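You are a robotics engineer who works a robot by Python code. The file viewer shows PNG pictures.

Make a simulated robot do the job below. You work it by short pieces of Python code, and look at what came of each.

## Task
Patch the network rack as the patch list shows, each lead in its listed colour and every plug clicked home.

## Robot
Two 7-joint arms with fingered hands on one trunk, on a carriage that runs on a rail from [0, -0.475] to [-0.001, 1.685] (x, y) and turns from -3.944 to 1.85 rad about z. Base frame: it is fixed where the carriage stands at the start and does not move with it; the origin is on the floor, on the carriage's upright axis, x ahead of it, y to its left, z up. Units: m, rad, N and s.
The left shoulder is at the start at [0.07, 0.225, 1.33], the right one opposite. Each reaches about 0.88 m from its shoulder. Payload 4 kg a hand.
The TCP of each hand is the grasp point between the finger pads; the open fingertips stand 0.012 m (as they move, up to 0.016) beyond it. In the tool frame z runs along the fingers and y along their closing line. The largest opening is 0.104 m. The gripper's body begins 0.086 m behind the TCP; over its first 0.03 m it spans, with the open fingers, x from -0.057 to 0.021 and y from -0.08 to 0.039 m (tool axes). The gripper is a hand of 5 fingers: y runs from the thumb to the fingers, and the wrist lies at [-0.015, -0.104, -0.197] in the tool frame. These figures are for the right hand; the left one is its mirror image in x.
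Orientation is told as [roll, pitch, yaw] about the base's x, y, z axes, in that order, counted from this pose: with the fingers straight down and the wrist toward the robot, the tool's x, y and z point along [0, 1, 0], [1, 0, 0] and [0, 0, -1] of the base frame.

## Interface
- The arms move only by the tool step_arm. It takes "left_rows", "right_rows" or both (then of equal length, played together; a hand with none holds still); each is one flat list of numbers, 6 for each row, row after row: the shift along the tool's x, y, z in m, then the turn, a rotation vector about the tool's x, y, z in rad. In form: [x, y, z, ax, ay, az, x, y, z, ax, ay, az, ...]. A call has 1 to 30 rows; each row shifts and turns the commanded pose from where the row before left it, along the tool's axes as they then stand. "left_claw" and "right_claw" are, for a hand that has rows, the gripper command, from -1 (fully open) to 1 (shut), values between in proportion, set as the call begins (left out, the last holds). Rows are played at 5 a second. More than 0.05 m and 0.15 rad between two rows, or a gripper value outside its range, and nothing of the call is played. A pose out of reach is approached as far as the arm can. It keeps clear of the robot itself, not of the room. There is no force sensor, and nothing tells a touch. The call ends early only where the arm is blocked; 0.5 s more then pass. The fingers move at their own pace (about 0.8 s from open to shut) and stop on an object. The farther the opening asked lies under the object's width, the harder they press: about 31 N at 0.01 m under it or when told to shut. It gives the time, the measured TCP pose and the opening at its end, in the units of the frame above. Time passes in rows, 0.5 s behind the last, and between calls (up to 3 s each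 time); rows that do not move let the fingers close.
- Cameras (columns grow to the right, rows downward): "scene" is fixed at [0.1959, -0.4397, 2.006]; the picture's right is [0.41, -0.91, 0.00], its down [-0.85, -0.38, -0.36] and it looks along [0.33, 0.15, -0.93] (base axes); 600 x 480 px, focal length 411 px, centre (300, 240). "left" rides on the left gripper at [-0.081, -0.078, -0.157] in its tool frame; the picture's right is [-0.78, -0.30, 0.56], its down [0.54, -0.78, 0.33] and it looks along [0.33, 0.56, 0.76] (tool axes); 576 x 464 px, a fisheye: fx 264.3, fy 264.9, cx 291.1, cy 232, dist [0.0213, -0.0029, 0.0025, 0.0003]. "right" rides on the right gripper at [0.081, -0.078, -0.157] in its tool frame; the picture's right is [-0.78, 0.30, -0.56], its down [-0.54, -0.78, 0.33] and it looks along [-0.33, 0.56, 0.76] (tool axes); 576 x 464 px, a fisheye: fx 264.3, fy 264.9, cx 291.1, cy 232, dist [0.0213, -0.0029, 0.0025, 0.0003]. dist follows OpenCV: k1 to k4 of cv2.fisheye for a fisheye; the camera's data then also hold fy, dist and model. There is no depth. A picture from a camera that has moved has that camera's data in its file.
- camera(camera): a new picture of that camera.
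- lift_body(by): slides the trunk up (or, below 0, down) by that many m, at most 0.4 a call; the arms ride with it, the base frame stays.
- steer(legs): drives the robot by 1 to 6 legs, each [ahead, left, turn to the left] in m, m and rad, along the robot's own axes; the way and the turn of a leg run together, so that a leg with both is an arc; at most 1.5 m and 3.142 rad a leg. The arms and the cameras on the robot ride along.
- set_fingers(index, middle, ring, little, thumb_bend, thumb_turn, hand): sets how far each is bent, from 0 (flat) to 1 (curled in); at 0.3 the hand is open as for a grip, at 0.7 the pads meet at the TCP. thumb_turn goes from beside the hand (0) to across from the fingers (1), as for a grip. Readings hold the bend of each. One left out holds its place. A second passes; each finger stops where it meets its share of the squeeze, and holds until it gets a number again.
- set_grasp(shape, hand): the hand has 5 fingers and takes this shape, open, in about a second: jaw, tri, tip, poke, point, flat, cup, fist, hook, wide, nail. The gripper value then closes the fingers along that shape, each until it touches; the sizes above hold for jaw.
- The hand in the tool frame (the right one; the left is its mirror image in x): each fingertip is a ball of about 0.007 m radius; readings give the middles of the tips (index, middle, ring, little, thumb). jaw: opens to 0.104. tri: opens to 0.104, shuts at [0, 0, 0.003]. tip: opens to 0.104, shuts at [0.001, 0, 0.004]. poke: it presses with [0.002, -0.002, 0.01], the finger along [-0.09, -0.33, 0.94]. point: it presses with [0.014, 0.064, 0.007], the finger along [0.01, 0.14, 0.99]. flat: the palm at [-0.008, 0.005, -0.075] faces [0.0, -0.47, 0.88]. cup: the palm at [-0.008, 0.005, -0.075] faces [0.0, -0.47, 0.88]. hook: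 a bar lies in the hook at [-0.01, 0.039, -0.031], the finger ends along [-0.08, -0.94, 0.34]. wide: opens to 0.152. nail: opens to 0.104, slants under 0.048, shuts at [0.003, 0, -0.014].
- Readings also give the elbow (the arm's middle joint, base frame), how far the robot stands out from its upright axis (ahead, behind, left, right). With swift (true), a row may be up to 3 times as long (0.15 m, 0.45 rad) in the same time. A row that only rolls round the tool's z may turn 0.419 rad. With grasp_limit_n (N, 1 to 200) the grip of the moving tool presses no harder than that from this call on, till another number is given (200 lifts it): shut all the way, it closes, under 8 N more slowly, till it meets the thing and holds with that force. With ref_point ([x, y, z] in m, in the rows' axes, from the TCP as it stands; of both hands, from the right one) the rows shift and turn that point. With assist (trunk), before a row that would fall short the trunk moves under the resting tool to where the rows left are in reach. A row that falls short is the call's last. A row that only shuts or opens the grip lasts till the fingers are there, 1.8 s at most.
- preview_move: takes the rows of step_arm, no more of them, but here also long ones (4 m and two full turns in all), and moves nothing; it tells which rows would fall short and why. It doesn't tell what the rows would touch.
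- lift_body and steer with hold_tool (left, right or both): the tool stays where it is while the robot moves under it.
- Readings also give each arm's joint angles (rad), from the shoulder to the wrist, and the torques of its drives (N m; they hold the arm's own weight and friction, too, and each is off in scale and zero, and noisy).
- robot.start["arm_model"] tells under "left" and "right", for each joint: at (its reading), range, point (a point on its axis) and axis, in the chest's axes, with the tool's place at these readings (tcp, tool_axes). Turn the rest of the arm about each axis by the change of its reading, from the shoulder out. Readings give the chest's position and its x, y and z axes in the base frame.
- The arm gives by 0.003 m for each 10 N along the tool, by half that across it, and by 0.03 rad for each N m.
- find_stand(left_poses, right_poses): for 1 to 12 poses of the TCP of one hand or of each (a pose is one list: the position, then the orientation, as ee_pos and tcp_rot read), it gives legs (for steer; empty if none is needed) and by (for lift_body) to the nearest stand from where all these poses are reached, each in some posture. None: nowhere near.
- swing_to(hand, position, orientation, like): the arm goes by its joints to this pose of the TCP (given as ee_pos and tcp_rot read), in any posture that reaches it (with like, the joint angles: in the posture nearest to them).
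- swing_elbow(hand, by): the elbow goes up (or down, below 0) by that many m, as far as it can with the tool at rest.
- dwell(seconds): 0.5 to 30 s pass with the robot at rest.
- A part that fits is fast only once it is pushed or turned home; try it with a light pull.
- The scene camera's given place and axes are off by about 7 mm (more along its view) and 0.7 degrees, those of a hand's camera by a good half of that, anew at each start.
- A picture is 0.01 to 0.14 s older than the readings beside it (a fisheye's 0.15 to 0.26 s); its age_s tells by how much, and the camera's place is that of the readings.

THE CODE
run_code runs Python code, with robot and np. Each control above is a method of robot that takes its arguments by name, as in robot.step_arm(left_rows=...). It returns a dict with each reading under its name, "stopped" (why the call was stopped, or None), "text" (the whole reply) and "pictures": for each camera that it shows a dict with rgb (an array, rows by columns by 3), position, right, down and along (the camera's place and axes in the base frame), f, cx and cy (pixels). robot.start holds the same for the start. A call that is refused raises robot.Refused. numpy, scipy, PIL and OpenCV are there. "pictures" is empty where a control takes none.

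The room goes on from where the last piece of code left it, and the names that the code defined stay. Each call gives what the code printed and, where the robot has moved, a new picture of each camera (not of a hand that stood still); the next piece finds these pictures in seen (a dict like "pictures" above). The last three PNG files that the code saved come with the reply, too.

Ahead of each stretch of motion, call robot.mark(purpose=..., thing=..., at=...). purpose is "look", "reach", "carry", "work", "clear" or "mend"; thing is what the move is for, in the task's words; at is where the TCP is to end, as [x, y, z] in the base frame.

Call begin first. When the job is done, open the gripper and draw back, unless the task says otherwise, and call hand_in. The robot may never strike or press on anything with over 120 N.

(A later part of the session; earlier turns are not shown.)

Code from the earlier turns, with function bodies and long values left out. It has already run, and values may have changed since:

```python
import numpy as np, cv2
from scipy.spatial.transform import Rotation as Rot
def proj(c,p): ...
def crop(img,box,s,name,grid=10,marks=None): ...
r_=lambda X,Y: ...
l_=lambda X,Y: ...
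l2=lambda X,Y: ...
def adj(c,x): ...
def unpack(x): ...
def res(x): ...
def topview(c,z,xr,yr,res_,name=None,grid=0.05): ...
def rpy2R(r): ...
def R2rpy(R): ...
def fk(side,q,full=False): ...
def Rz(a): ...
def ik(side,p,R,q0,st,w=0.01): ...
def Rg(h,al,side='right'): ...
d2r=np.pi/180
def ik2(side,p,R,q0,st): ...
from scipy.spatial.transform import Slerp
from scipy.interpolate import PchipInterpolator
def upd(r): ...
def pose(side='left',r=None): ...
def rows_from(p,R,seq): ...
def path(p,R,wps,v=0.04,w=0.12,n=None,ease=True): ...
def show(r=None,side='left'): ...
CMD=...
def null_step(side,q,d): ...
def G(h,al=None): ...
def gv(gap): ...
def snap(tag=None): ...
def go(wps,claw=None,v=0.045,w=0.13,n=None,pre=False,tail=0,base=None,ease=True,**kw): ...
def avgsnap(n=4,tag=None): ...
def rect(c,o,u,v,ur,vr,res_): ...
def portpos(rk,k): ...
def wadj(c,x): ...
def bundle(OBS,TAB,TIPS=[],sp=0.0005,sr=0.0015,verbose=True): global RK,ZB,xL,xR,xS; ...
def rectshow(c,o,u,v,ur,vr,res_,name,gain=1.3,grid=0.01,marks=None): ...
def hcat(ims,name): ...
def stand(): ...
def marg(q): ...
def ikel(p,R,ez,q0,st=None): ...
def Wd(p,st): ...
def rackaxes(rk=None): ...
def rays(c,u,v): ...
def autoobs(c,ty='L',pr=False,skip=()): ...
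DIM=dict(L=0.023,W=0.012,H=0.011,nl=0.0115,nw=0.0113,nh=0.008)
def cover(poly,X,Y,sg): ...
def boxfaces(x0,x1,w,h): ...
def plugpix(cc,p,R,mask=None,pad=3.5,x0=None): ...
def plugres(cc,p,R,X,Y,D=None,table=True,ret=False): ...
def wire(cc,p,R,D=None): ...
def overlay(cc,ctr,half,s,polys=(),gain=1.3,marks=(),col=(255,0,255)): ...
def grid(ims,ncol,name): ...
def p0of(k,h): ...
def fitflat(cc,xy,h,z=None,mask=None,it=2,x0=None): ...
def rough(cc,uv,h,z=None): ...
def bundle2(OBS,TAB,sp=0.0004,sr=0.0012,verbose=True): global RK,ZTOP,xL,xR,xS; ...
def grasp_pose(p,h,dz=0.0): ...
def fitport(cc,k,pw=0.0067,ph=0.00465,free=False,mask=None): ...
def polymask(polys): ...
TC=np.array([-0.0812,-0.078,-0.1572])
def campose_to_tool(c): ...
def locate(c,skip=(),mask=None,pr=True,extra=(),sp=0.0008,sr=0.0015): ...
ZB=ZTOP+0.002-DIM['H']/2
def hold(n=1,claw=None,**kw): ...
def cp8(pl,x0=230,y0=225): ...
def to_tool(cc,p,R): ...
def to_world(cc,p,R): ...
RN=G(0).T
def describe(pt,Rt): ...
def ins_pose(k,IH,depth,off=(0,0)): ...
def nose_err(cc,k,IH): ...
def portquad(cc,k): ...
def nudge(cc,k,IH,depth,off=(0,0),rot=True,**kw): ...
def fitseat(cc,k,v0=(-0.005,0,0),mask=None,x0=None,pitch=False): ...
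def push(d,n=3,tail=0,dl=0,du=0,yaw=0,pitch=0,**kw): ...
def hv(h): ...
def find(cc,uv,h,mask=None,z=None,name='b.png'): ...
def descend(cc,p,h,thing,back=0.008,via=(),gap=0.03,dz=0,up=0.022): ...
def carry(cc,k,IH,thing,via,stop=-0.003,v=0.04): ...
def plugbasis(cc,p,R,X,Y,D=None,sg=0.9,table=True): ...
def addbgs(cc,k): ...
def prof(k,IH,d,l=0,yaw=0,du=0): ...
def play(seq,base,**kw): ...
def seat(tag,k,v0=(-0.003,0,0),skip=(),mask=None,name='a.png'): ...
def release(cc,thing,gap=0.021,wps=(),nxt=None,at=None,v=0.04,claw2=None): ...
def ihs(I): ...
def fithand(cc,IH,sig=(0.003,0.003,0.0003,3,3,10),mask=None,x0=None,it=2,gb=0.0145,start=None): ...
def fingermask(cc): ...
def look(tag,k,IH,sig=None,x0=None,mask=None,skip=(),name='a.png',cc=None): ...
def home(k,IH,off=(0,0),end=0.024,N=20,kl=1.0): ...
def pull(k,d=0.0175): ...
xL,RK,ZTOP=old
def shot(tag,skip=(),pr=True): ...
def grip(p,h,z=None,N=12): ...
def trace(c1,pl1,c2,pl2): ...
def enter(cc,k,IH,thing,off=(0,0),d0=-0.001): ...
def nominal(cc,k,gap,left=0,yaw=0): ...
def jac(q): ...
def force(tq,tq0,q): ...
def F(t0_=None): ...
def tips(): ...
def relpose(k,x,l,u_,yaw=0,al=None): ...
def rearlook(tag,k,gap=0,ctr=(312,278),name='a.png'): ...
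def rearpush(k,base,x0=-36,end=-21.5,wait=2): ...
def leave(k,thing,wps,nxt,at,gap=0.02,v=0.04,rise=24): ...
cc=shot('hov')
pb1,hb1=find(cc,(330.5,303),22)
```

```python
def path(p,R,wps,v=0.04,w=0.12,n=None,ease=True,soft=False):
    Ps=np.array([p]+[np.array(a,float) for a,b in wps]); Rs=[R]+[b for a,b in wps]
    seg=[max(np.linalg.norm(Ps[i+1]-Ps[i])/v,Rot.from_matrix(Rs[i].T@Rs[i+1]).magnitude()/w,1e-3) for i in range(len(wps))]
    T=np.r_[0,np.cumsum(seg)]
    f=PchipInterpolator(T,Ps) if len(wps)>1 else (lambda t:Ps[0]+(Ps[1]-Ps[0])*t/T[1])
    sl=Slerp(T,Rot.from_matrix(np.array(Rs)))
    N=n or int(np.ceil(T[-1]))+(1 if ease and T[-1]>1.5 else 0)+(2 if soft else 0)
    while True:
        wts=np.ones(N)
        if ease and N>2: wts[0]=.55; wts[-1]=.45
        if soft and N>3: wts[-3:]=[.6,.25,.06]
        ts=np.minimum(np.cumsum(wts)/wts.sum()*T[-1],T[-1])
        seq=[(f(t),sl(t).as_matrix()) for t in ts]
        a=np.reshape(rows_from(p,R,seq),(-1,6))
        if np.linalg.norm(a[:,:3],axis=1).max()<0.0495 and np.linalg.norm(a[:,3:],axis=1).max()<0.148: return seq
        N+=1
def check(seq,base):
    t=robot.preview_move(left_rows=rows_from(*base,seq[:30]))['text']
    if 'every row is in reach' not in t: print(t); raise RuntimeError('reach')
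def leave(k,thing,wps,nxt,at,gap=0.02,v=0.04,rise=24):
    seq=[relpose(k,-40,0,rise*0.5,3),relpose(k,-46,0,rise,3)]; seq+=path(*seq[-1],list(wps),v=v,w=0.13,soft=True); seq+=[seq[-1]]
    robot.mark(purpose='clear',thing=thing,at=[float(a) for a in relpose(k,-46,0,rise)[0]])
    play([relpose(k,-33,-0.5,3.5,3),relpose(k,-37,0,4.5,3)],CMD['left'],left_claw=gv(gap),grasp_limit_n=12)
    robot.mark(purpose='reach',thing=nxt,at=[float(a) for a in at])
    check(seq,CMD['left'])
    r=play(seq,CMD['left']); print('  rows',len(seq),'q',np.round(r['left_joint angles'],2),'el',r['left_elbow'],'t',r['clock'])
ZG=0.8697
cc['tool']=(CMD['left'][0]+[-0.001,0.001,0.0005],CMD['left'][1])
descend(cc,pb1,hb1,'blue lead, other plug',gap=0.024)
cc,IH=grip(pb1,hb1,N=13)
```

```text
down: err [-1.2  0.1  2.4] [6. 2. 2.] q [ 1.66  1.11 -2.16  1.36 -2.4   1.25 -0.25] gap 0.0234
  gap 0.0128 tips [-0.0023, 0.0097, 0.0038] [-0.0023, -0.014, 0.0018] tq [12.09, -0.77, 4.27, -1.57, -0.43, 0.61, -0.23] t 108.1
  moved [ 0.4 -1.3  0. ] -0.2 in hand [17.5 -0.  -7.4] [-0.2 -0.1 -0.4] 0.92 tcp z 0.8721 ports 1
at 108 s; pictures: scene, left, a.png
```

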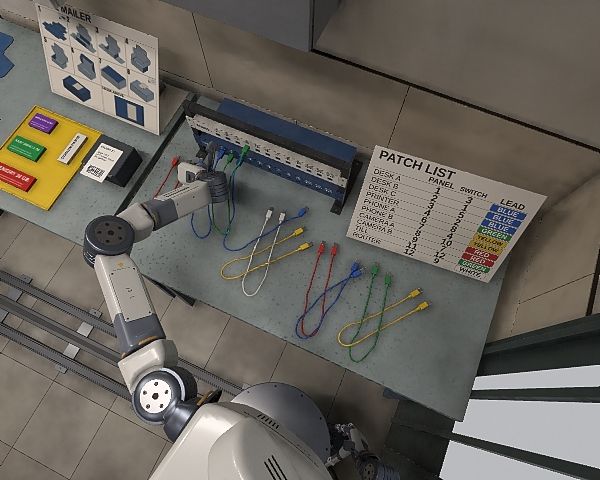

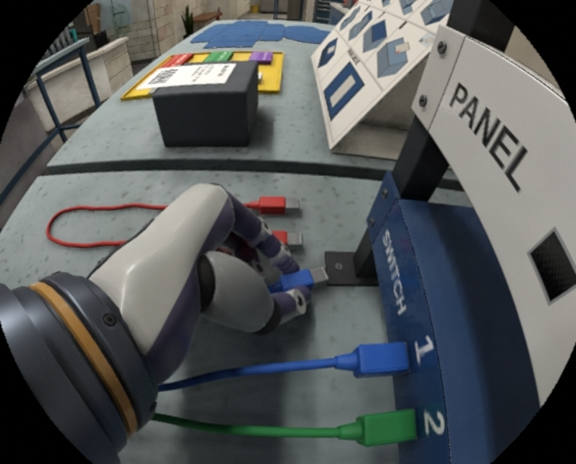

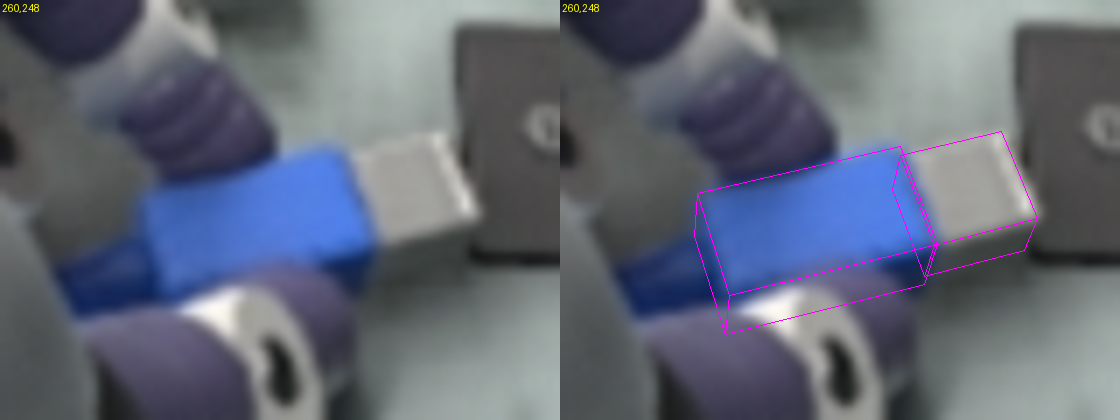

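```python
def setup(IH,cc,up):
    "slide the in-hand estimate along the viewing ray to the given height"
    p,R=IH; o=TC; d=p-o; t=(up/1000-(RN.T@o)[2])/(RN.T@d)[2]; return o+d*t,R
def carry(cc,k,IH,thing,via,stop=-0.003,v=0.04,far=-0.016):
    robot.mark(purpose='carry',thing=thing,at=[float(a) for a in ins_pose(k,IH,0.012)[0]])
    p0,R0_=CMD['left']; seq=path(p0,R0_,list(via)+[ins_pose(k,IH,far)],v=v,w=0.12)
    seq+=[ins_pose(k,IH,stop+(far-stop)*0.45),ins_pose(k,IH,stop+(far-stop)*0.1),ins_pose(k,IH,stop),ins_pose(k,IH,stop)]
    check(seq,(p0,R0_)); r=play(seq,(p0,R0_))
    print('  carry rows',len(seq),'q',np.round(r['left_joint angles'],2),'gap',r['left_finger_gap'],'t',r['clock'])
IH=setup(IH,cc,-7.7)
p,R=CMD['left']
carry(cc,'P2',IH,'blue lead, plug to panel port 2',[(p+[-0.008,0,0.03],R),(np.array([0.675,0.10,0.985]),G(10)),(np.array([0.68,0.05,1.03]),G(3))],v=0.035)
cc,I2=look('pre','P2',IH)
```

```text
carry rows 12 q [ 1.94  1.16 -2.04  1.64 -2.36  1.41 -0.59] gap 0.0105 t 110.7
  in hand [17.6 -0.1 -7.6] [-0.2 -0.1 -1.8] fit 0.71 shift [-0.1  0.2 -0. ] | free [17.5 -0.5 -6.9] [-0.6 -3.6 -3.3] | tips [-0.8 11.2  4.9] [ -1.2 -14.    3.2]
  nose (in,left,up) mm [-1.7 -2.1 -1.2] rot deg [ 0.1  0.2 -1.4] tq [-0.98, 0.06, -0.05] ports 7
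at 111 s; pictures: scene, left, a.png
```

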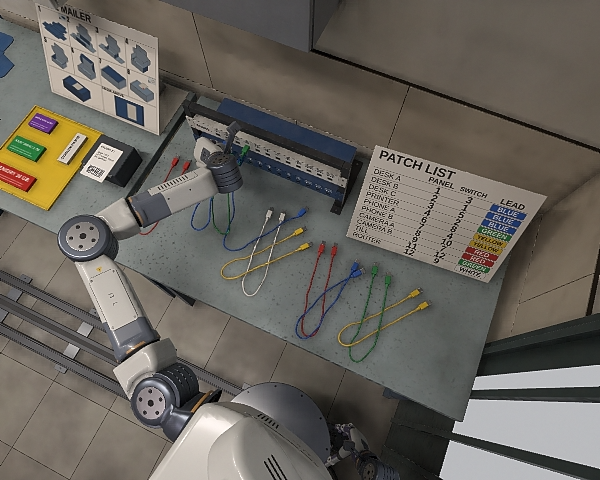

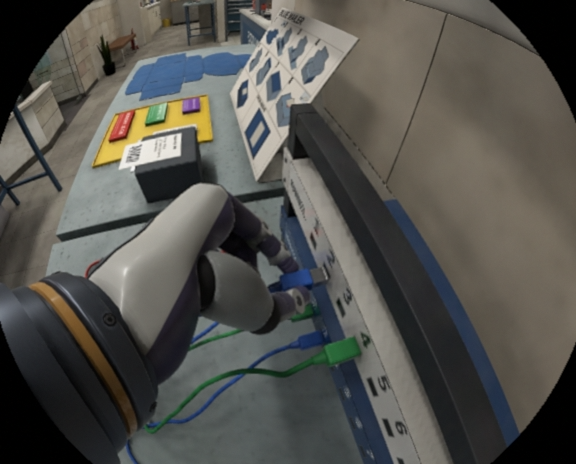

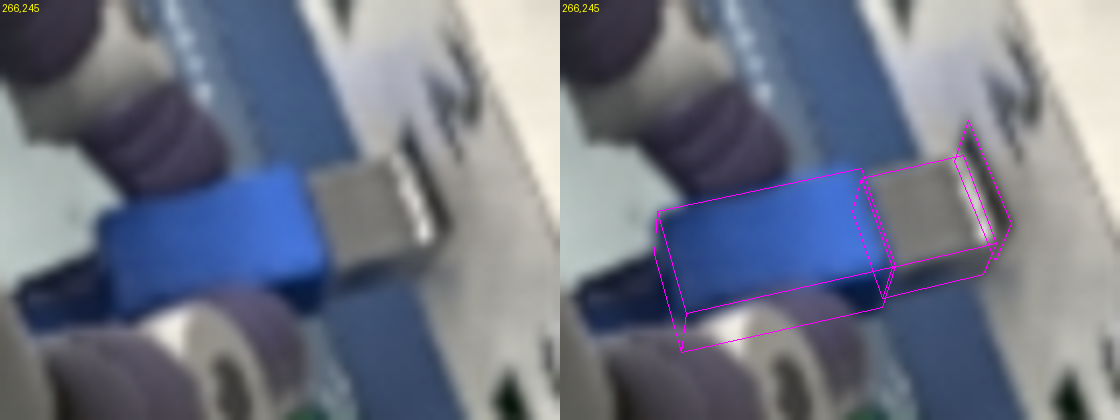

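```python
def enter(cc,k,IH,thing,off=(0,0)):
    robot.mark(purpose='work',thing=thing,at=[float(a) for a in relpose(k,-31,0,3.3)[0]])
    l,du=off; d,w=nose_err(cc,k,IH); d0=min(max(d[0],-0.002),-0.0012)
    seq=[prof(k,IH,d0,l,0,du)]*(2 if np.hypot(d[1],d[2])>0.0012 else 1)
    play(seq+[prof(k,IH,0.0005,l,0,du),prof(k,IH,0.003,l-0.0002,0,du),prof(k,IH,0.0065,l-0.0012,0.8,du)],cc['tool'],left_claw=1.0)
    cc,v=seat('enter',k,(-0.008,0,0)); print('  F',F(),tips()); return cc,v
cc,v=enter(cc,'P2',I2,'blue plug into panel port 2')
```

```text
seat P2 gap mm 12.6 left 1.1 yaw 1.4 fit 0.80
  tcp rel port [-23.8  -0.8   8.7] cmd [-23.1  -1.7   7.7] tq [-1.15, -0.29, -0.01] gap 0.0112
  F [ 2.7 -1.2  1.1] (array([-1. ,  8.8,  2.3]), array([ -1.1, -12.7,   2.8]))
at 114 s; pictures: scene, left, a.png
```

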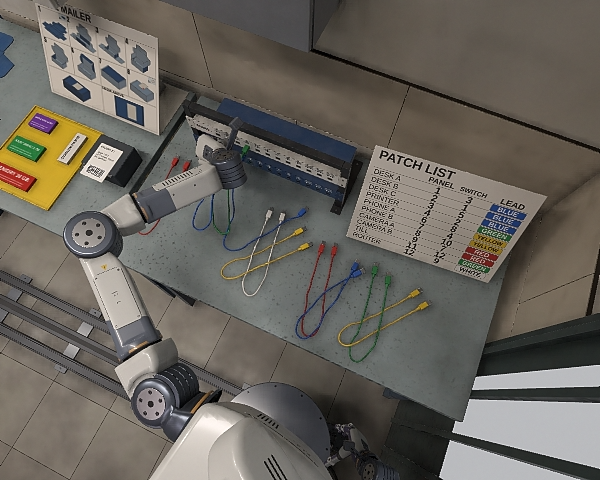

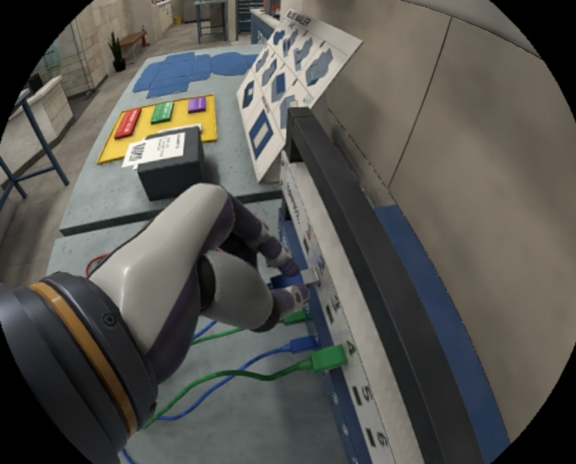

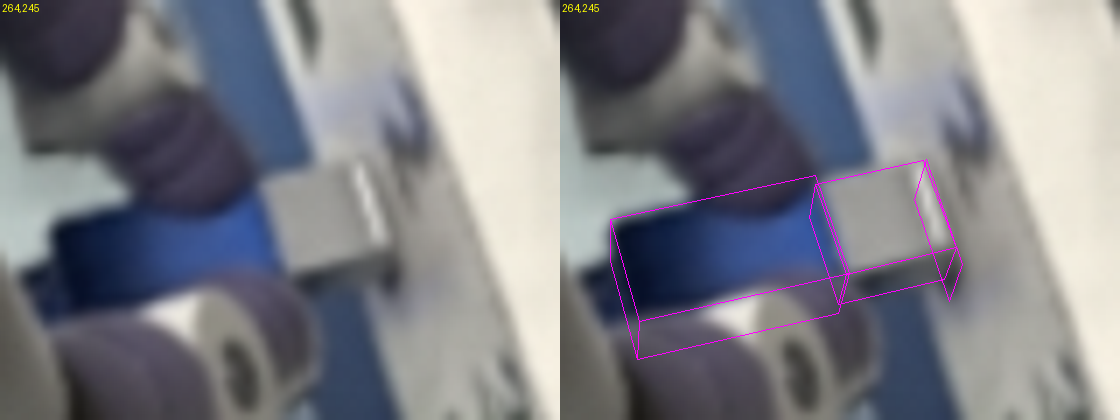

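```python
robot.mark(purpose='mend',thing='blue plug caught on the rim of panel port 2',at=[float(a) for a in relpose('P2',-27,-0.8,7.7)[0]])
hold(2,1.0,grasp_limit_n=20)
p,R=cc['tool']; play([(p+[-0.002,0,0],R),(p+[-0.003,0,0],R),(p+[-0.003,0,0],R)],CMD['left'])
IHs=(I2[0]+RN@[-0.0068,0,0],I2[1])
MG2=polymask([cp8([(200,100),(520,200),(590,330),(585,400),(520,440),(420,432),(340,360),(200,300)]),cp8([(0,400),(230,470),(260,520),(430,505),(520,468),(600,472),(655,540),(660,660),(560,720),(0,720)])])
cc,I2=look('pre','P2',IHs,mask=MG2)
overlay(cc,(296,280),(36,26),14,gain=2).save('b.png')
```

```text
gap 0.0071 tips [-0.0011, 0.0079, 0.0047] [-0.0009, -0.0106, 0.0019] tq [14.75, -5.38, 7.1, -1.36, -1.23, -0.29, -0.02] t 114.6
  in hand [11.9  0.9 -6.7] [-1.  -0.1  9.2] fit 1.3 shift [-1.6 -1.7  0. ] | free [11.5 -0.3 -4.8] [-6.1 -8.9  4.8] | tips [-1.1  7.9  4.7] [ -3.4 -12.    3.4]
  nose (in,left,up) mm [-2.   3.1  2.6] rot deg [-0.7  0.1 11.8] tq [-0.94, 0.1, -0.1] ports 4
at 116 s; pictures: scene, a.png, b.png
```

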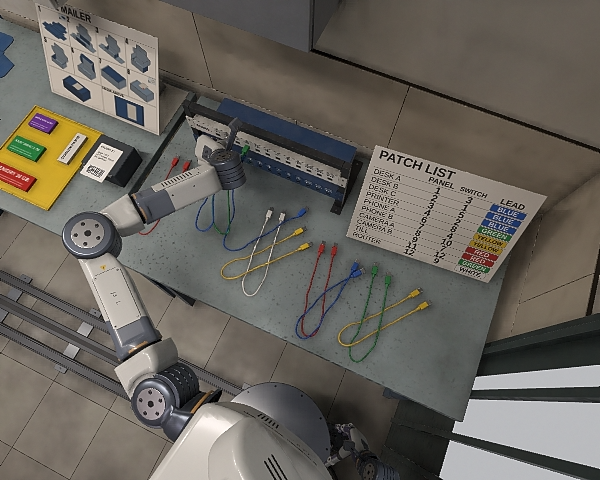

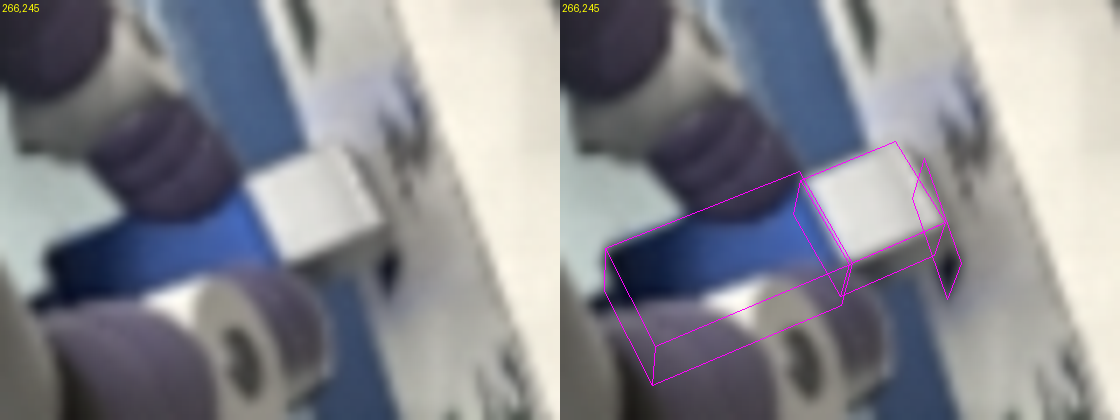

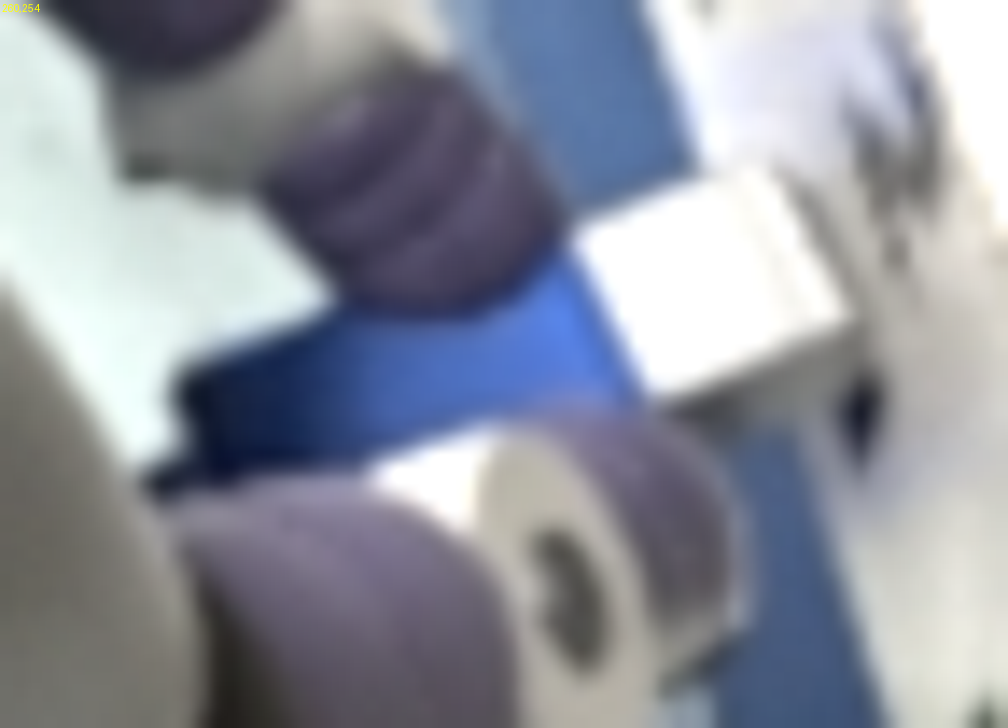

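```python
hold(3,1.0,grasp_limit_n=13)
cc,I2=look('pre','P2',IHs,mask=MG2)
overlay(cc,(296,280),(36,26),14,gain=1.6).save('b.png')
```

```text
gap 0.0075 tips [-0.0009, 0.0089, 0.0041] [-0.0016, -0.013, 0.003] tq [14.02, -4.88, 6.64, -1.17, -0.94, 0.12, -0.09] t 120.5
  in hand [11.3  0.6 -7.2] [ 0.2 -0.1  5.1] fit 1.22 shift [-0.7 -1.   0. ] | free [11.4  1.  -7.6] [2.3 1.9 6. ] | tips [-0.9  8.9  4.1] [ -1.6 -13.    3. ]
  nose (in,left,up) mm [-2.4  2.   2. ] rot deg [0.5 0.1 7.6] tq [-0.94, 0.12, -0.09] ports 4
at 121 s; pictures: scene, a.png, b.png
```

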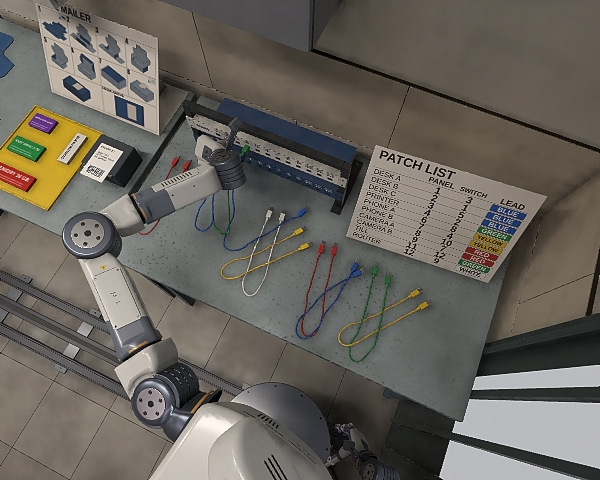

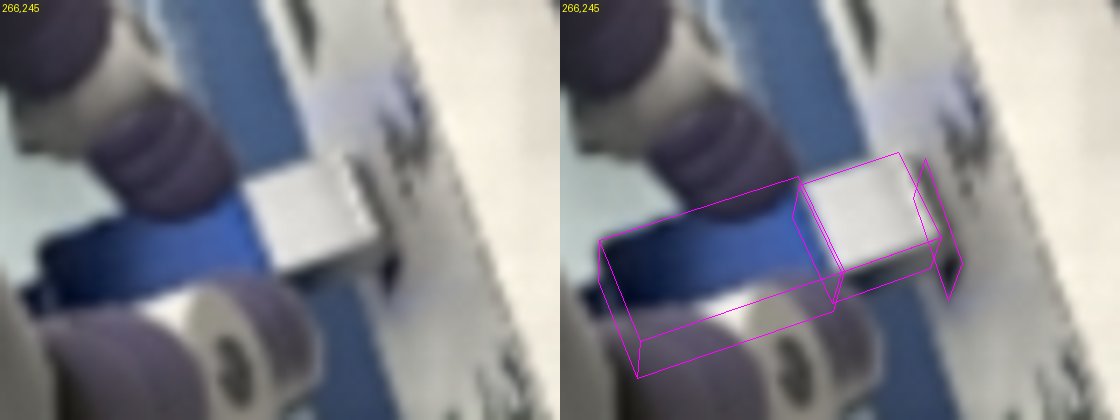

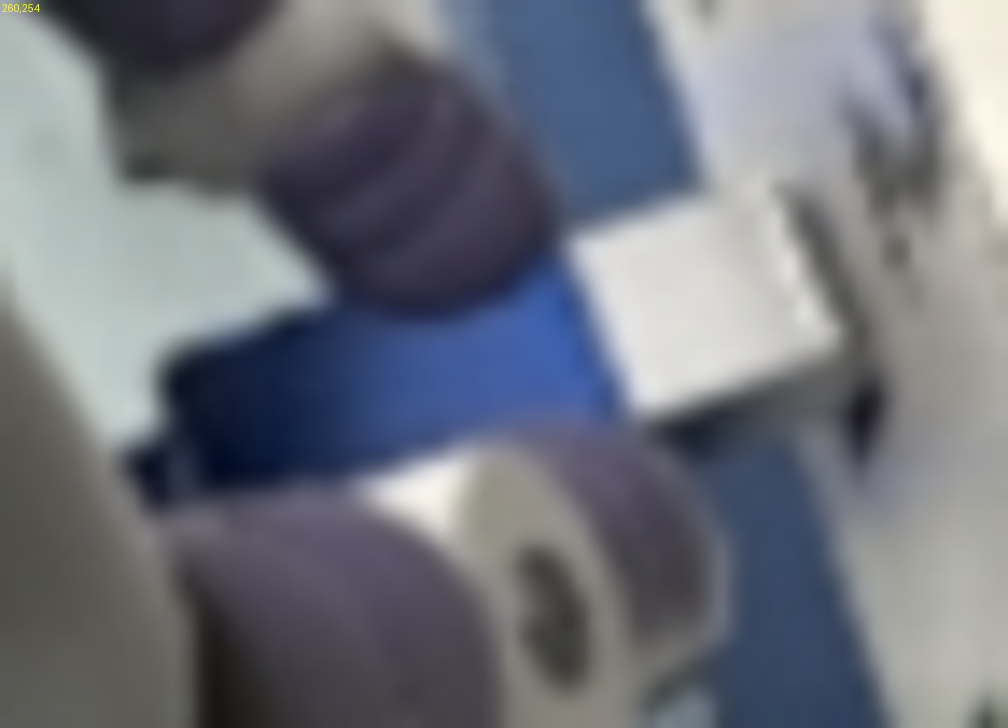

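```python
IHs=setup(I2,cc,-8.2); print(ihs(IHs))
def nudge(cc,k,IH,depth=-0.0018,off=(0,0),rot=True):
    p,R=ins_pose(k,IH,depth,off); p0,R0_=cc['tool']
    if not rot:
        R=R0_; u,n,up=rackaxes(); tip=portpos(RK,k)+n*depth-u*off[0]+up*off[1]; p=tip-R@(IH[0]+IH[1][:,0]*DIM['nl'])
    seq=path(p0,R0_,[(p,R)],v=0.006,w=0.05,ease=False); play(seq+[seq[-1]]*2,(p0,R0_))
nudge(cc,'P2',IHs,-0.002)
cc,I2=look('pre','P2',IHs,mask=MG2)
```

```text
[11.6  1.1 -8.2] [ 0.2 -0.1  5.1]
  in hand [11.5  1.1 -8.2] [ 1.  -0.1  5.5] fit 1.06 shift [ 0.1 -0.1 -0. ] | free [11.6  1.3 -8.3] [4.5 0.2 5.8] | tips [-0.9  8.9  4.1] [ -1.6 -13.    3. ]
  nose (in,left,up) mm [-3.   0.6 -0.7] rot deg [ 0.9 -0.1  0.5] tq [-0.88, 0.03, -0.05] ports 7
at 124 s; pictures: scene, left, a.png
```

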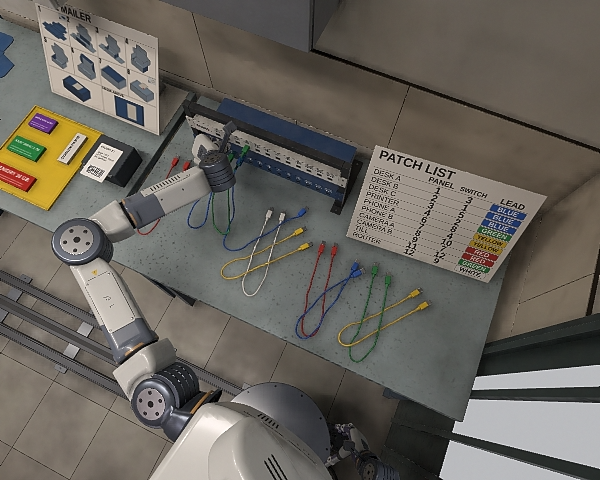

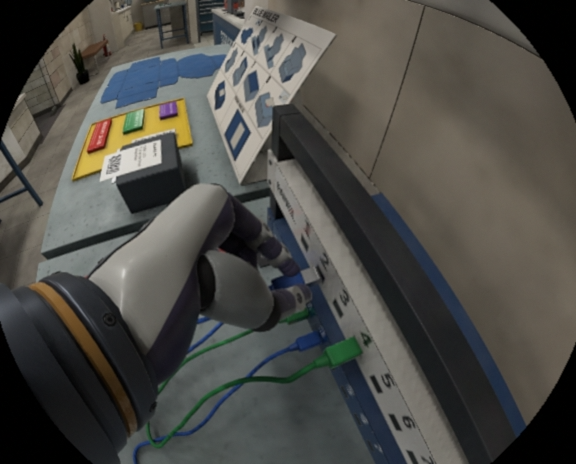

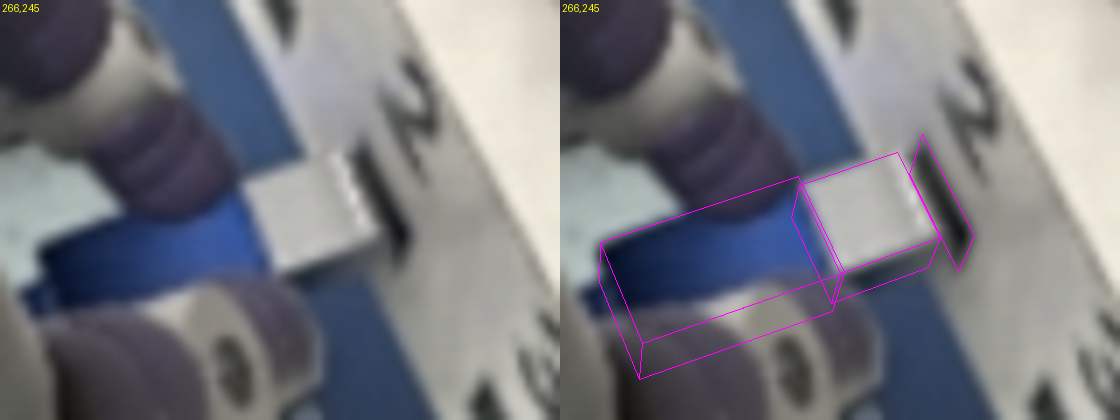

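```python
robot.mark(purpose='work',thing='blue plug into panel port 2',at=[float(a) for a in relpose('P2',-31,0,3.3)[0]])
p,R=CMD['left']
play([(p+[d,-0.0003,0],R) for d in (0.002,0.004,0.006,0.006)],CMD['left'])
cc,v=seat('enter','P2',(-0.010,0,0),mask=MG2); print(F(),tips())
```

```text
seat P2 gap mm 12.0 left 0.5 yaw -13.0 fit 1.00
  tcp rel port [-21.5   1.    7.7] cmd [-19.6  -0.3   8.2] tq [-1.35, -0.69, 0.07] gap 0.0068
[ 5.3 -1.5  1. ] (array([-2.3,  9. ,  3.6]), array([  0.3, -10.5,   1.3]))
at 126 s; pictures: scene, left, a.png
```

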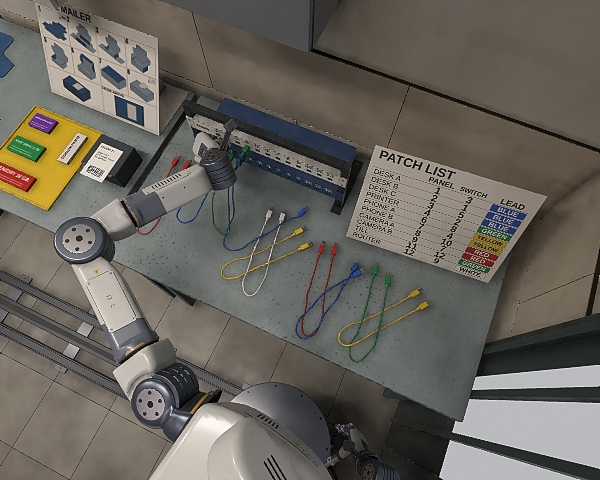

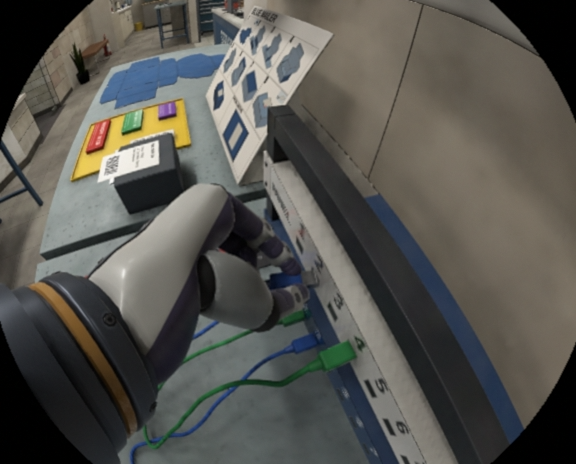

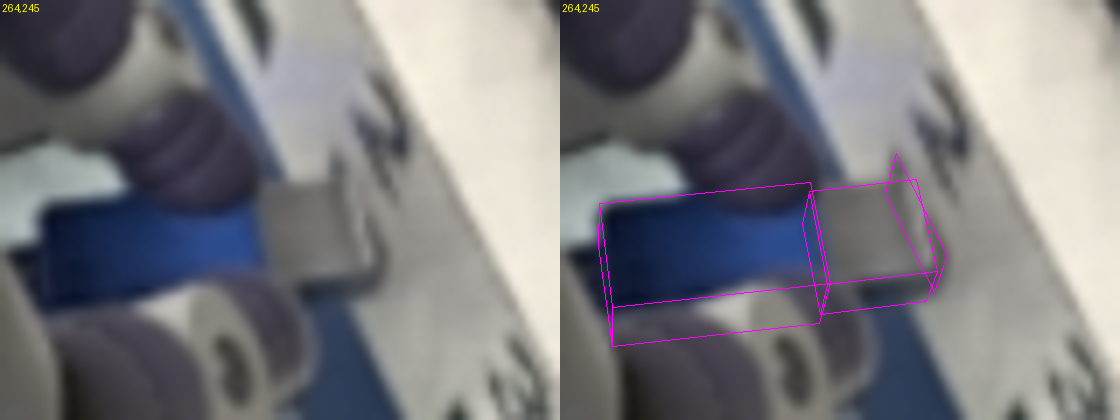

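```python
robot.mark(purpose='mend',thing='blue plug caught on the rim of panel port 2',at=[float(a) for a in relpose('P2',-25,0,8)[0]])
p,R=CMD['left']
play([(p+[d,0,0],R) for d in (-0.003,-0.0055,-0.0055,-0.0055)],CMD['left'])
cc,I2=look('pre','P2',IHs,mask=MG2)
overlay(cc,(300,280),(36,26),14,gain=1.6).save('b.png')
```

```text
in hand [11.9  1.9 -7.9] [-0.2 -0.2  9.5] fit 1.09 shift [-0.5 -0.3  0. ] | free [11.7  1.1 -6.9] [-5.6 -4.9  6.9] | tips [-0.2  9.6  4.1] [ -4.  -11.8   2.6]
  nose (in,left,up) mm [-2.1  2.  -0.5] rot deg [-0.3 -0.1  4.6] tq [-0.86, 0.03, -0.11] ports 7
at 128 s; pictures: scene, left, a.png, b.png
```

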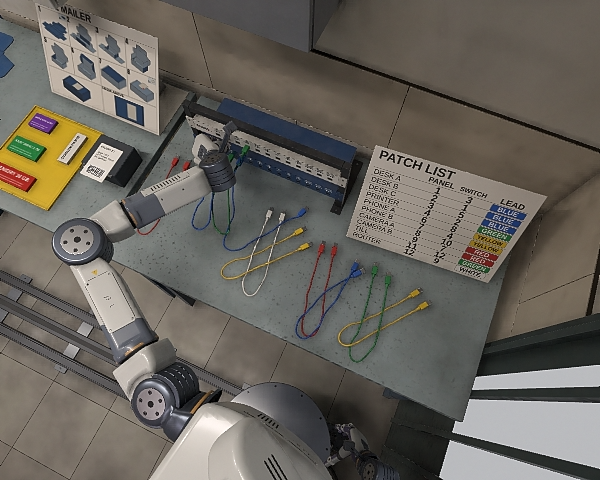

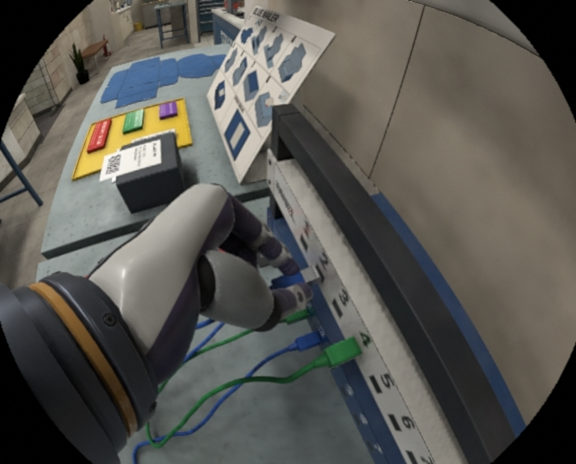

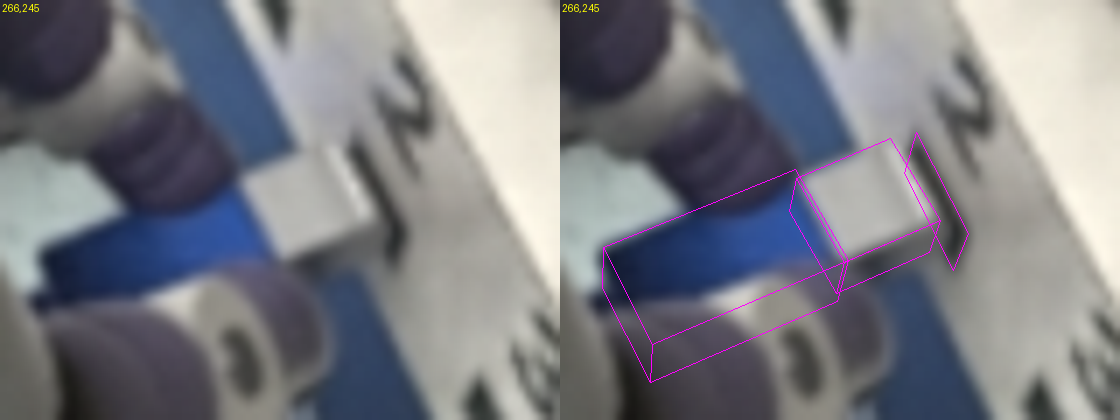

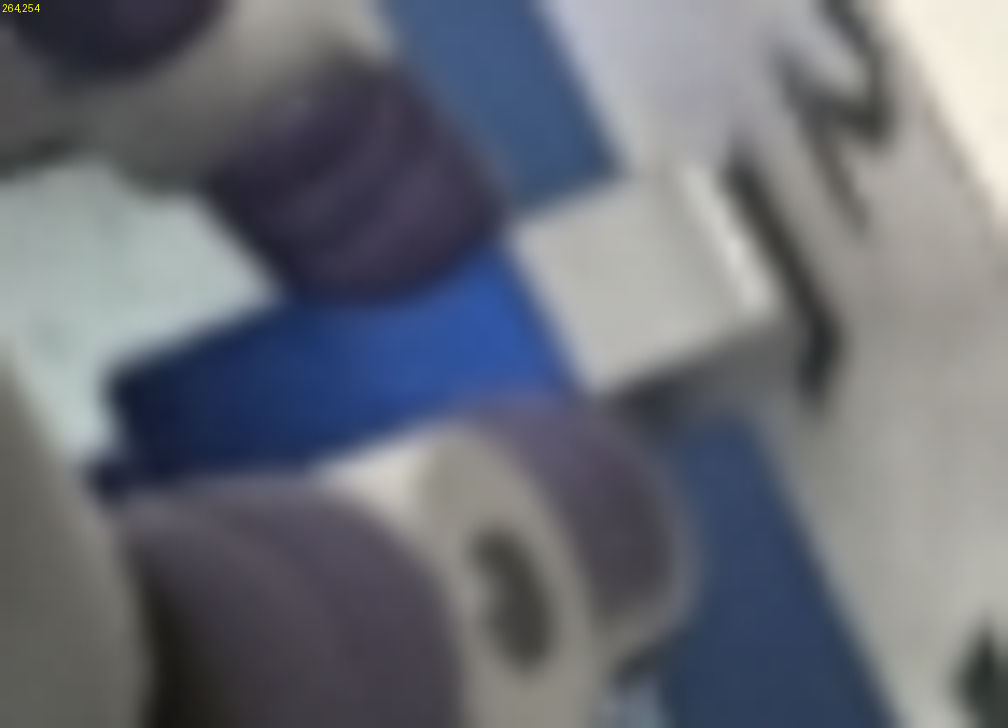

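```python
hold(2,1.0,grasp_limit_n=8)
cc,I2=look('pre','P2',IHs,mask=MG2)
overlay(cc,(300,280),(36,26),14,gain=1.6).save('b.png')
```

```text
gap 0.0069 tips [-0.0002, 0.0096, 0.0041] [-0.0019, -0.0131, 0.003] tq [13.16, -5.14, 6.83, -1.0, -0.88, 0.02, -0.1] t 131.7
  in hand [11.6  1.2 -8.2] [ 0.8 -0.1  3.8] fit 1.06 shift [0.  0.4 0. ] | free [11.6  1.3 -8.2] [ 2.7 -0.1  4. ] | tips [-0.2  9.6  4.1] [ -1.9 -13.1   3. ]
  nose (in,left,up) mm [-2.5  0.  -0.9] rot deg [ 0.7 -0.1 -1.1] tq [-0.88, 0.02, -0.1] ports 7
at 132 s; pictures: scene, a.png, b.png
```

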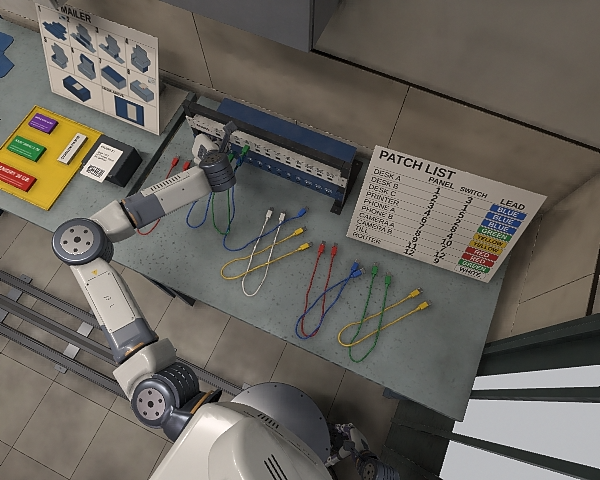

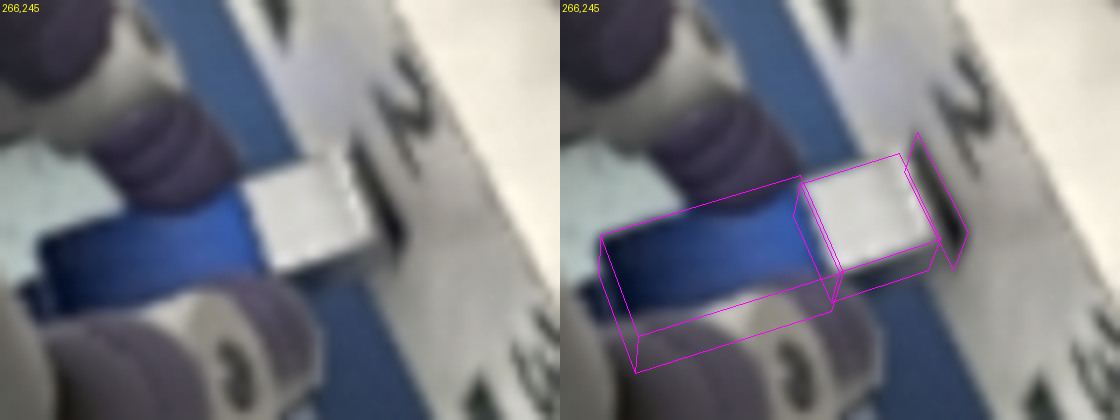

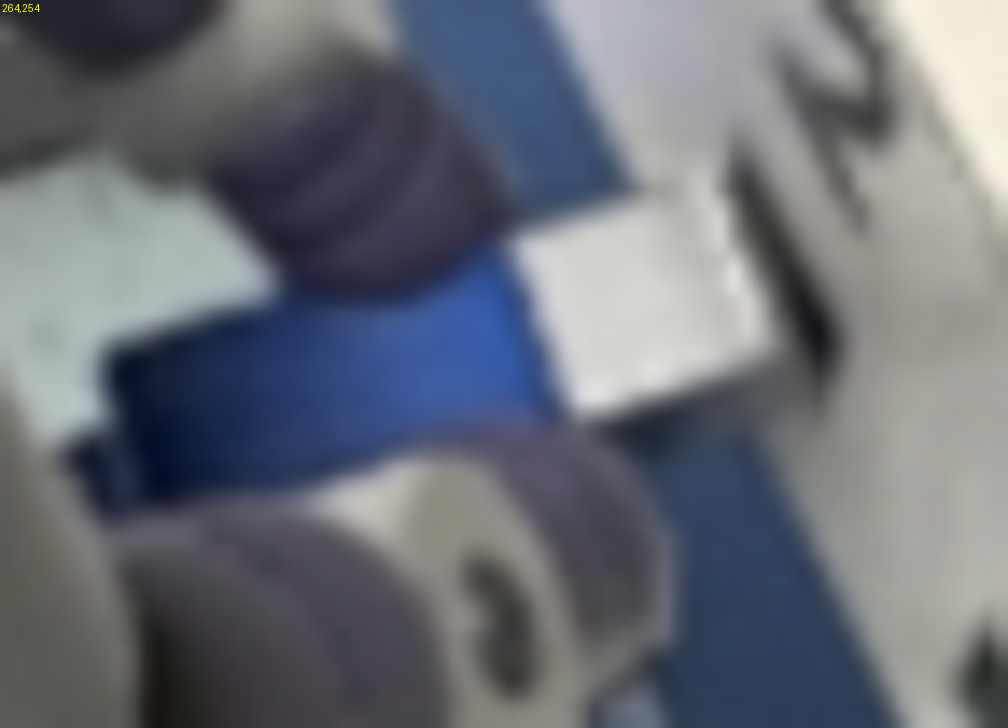

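```python
g=I2[0]-I2[1][:,0]*0.008; Rn=RN@Rot.from_rotvec([0,-6*d2r,1.3*d2r]).as_matrix(); IHp=(g+Rn[:,0]*0.008,Rn)
cc,I2=look('pre','P2',IHp,mask=MG2,cc=cc)
nudge(cc,'P2',I2,-0.002)
cc,I2=look('pre','P2',IHp,mask=MG2)
```

```text
in hand [11.2  0.8 -7.7] [ 0.  -6.   1.2] fit 1.07 shift [ 0.4  0.  -0. ] | free [11.2  0.2 -6.3] [ -0.8 -11.2  -1.2] | tips [-0.2  9.6  4.1] [ -1.9 -13.1   3. ]
  nose (in,left,up) mm [-2.9 -0.8  0.9] rot deg [-0.3 -6.  -3.7] tq [-0.88, 0.02, -0.1] ports 7
  in hand [11.4  0.5 -7.5] [ 0.4 -6.   2.5] fit 1.21 shift [ 0.1 -0.6  0. ] | free [11.4  0.1 -6.4] [ 1.2 -9.9  0.9] | tips [-0.2  9.6  4.1] [ -1.9 -13.1   3. ]
  nose (in,left,up) mm [-2.1 -0.2  0.2] rot deg [0.4 0.3 1. ] tq [-0.93, -0.02, -0.06] ports 4
at 134 s; pictures: scene, left, a.png
```

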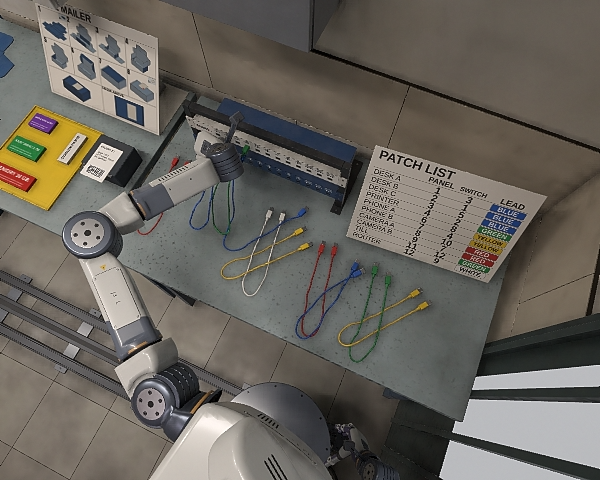

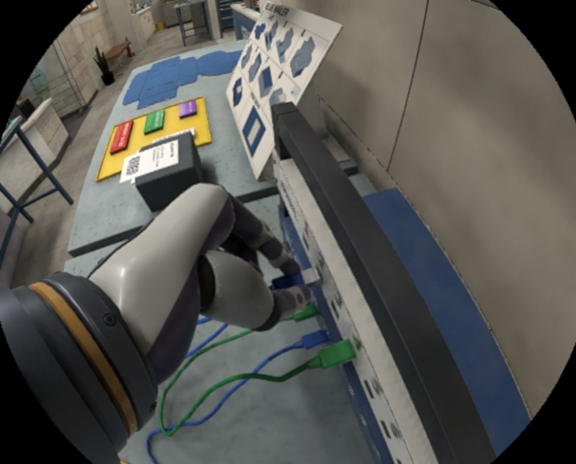

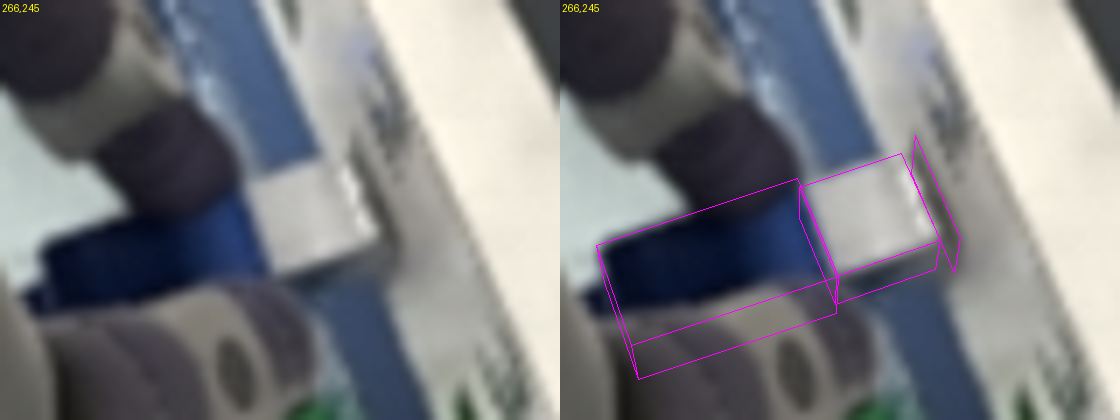

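```python
cc,I2b=look('pre','P2',IHp,mask=MG2)
print(ihs(I2),ihs(IHp))
from PIL import Image
Image.fromarray(np.clip(cc['rgb'].astype(float)*1.3,0,255).astype(np.uint8)).resize((1152,928),Image.LANCZOS).save('b.png')
```

```text
in hand [11.4  0.5 -7.5] [ 0.3 -6.   2.8] fit 1.19 shift [ 0.2 -0.7 -0. ] | free [11.4  0.2 -6.6] [ 1.2 -9.3  1.5] | tips [-0.2  9.6  4.1] [ -1.9 -13.1   3. ]
  nose (in,left,up) mm [-2.1 -0.2  0.1] rot deg [0.4 0.3 1.4] tq [-0.93, -0.02, -0.06] ports 4
[11.4  0.5 -7.5] [ 0.4 -6.   2.5] [11.6  0.8 -7.4] [ 0.  -6.   1.3]
at 134 s; pictures: a.png, b.png
```

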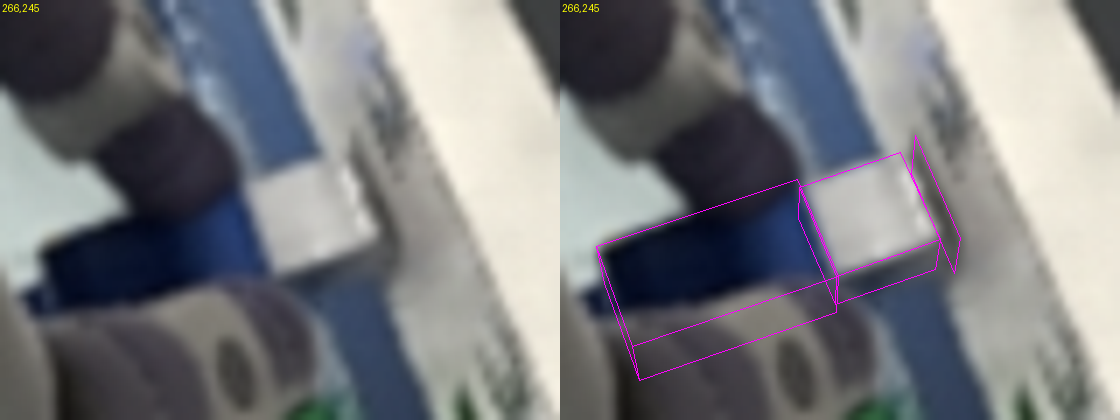

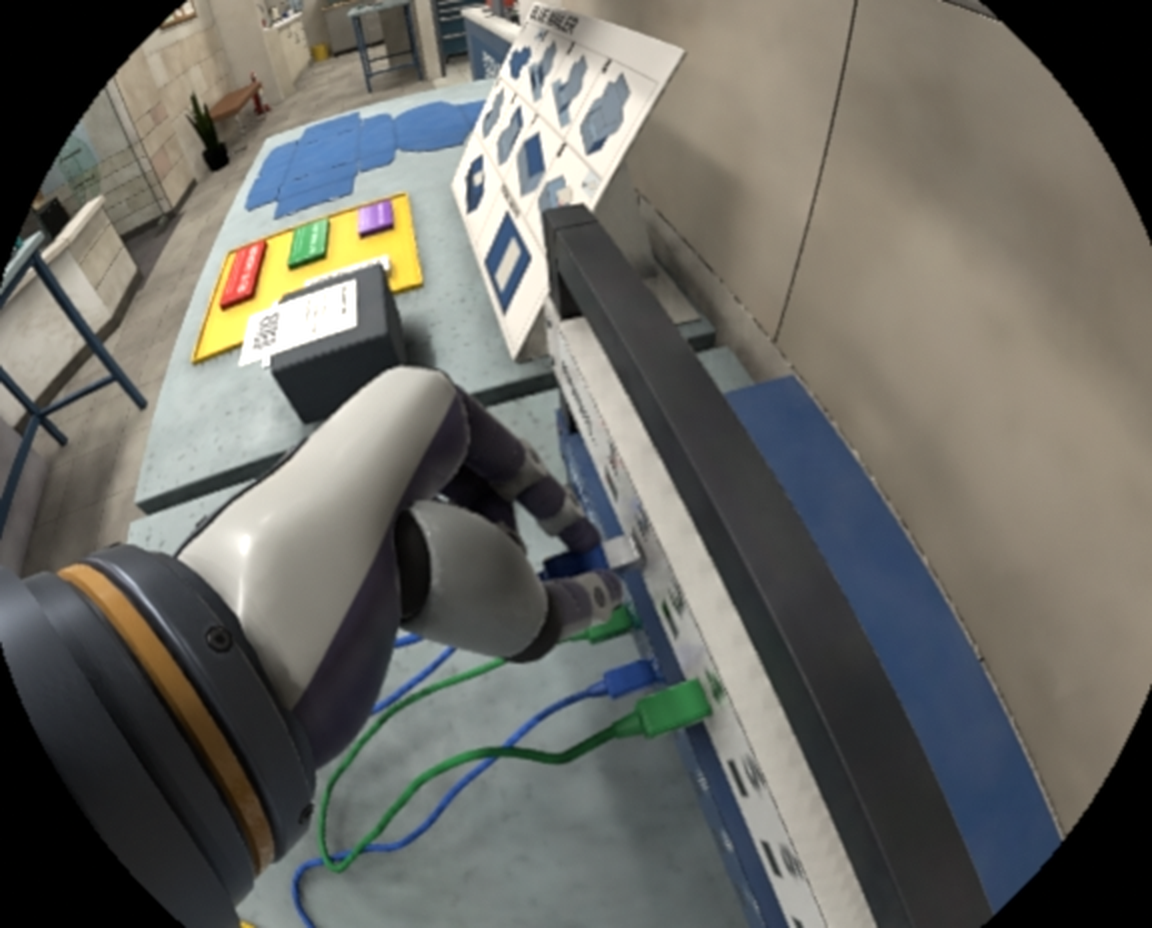

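```python
robot.mark(purpose='work',thing='blue lead plug into panel port 2',at=[float(a) for a in CMD['left'][0]+[0.012,0,0]])
p,R=CMD['left']; u,n,up=rackaxes()
seq=[(p+n*d-up*0.0003,R) for d in (0.002,0.004,0.0065)]
r=play(seq+[seq[-1]],CMD['left'])
cc,v=seat('enter','P2',(-0.009,0,0),mask=MG2); print(F(),tips())
```

```text
seat P2 gap mm 10.2 left 0.3 yaw -3.5 fit 1.11
  tcp rel port [-19.   -0.2   9.3] cmd [-17.9  -0.6   8.5] tq [-1.03, -0.48, -0.02] gap 0.0065
[ 3.1 -1.8  0.7] (array([-0.2,  9.6,  4.1]), array([ -0.3, -12.8,   2.9]))
at 136 s; pictures: scene, left, a.png
```

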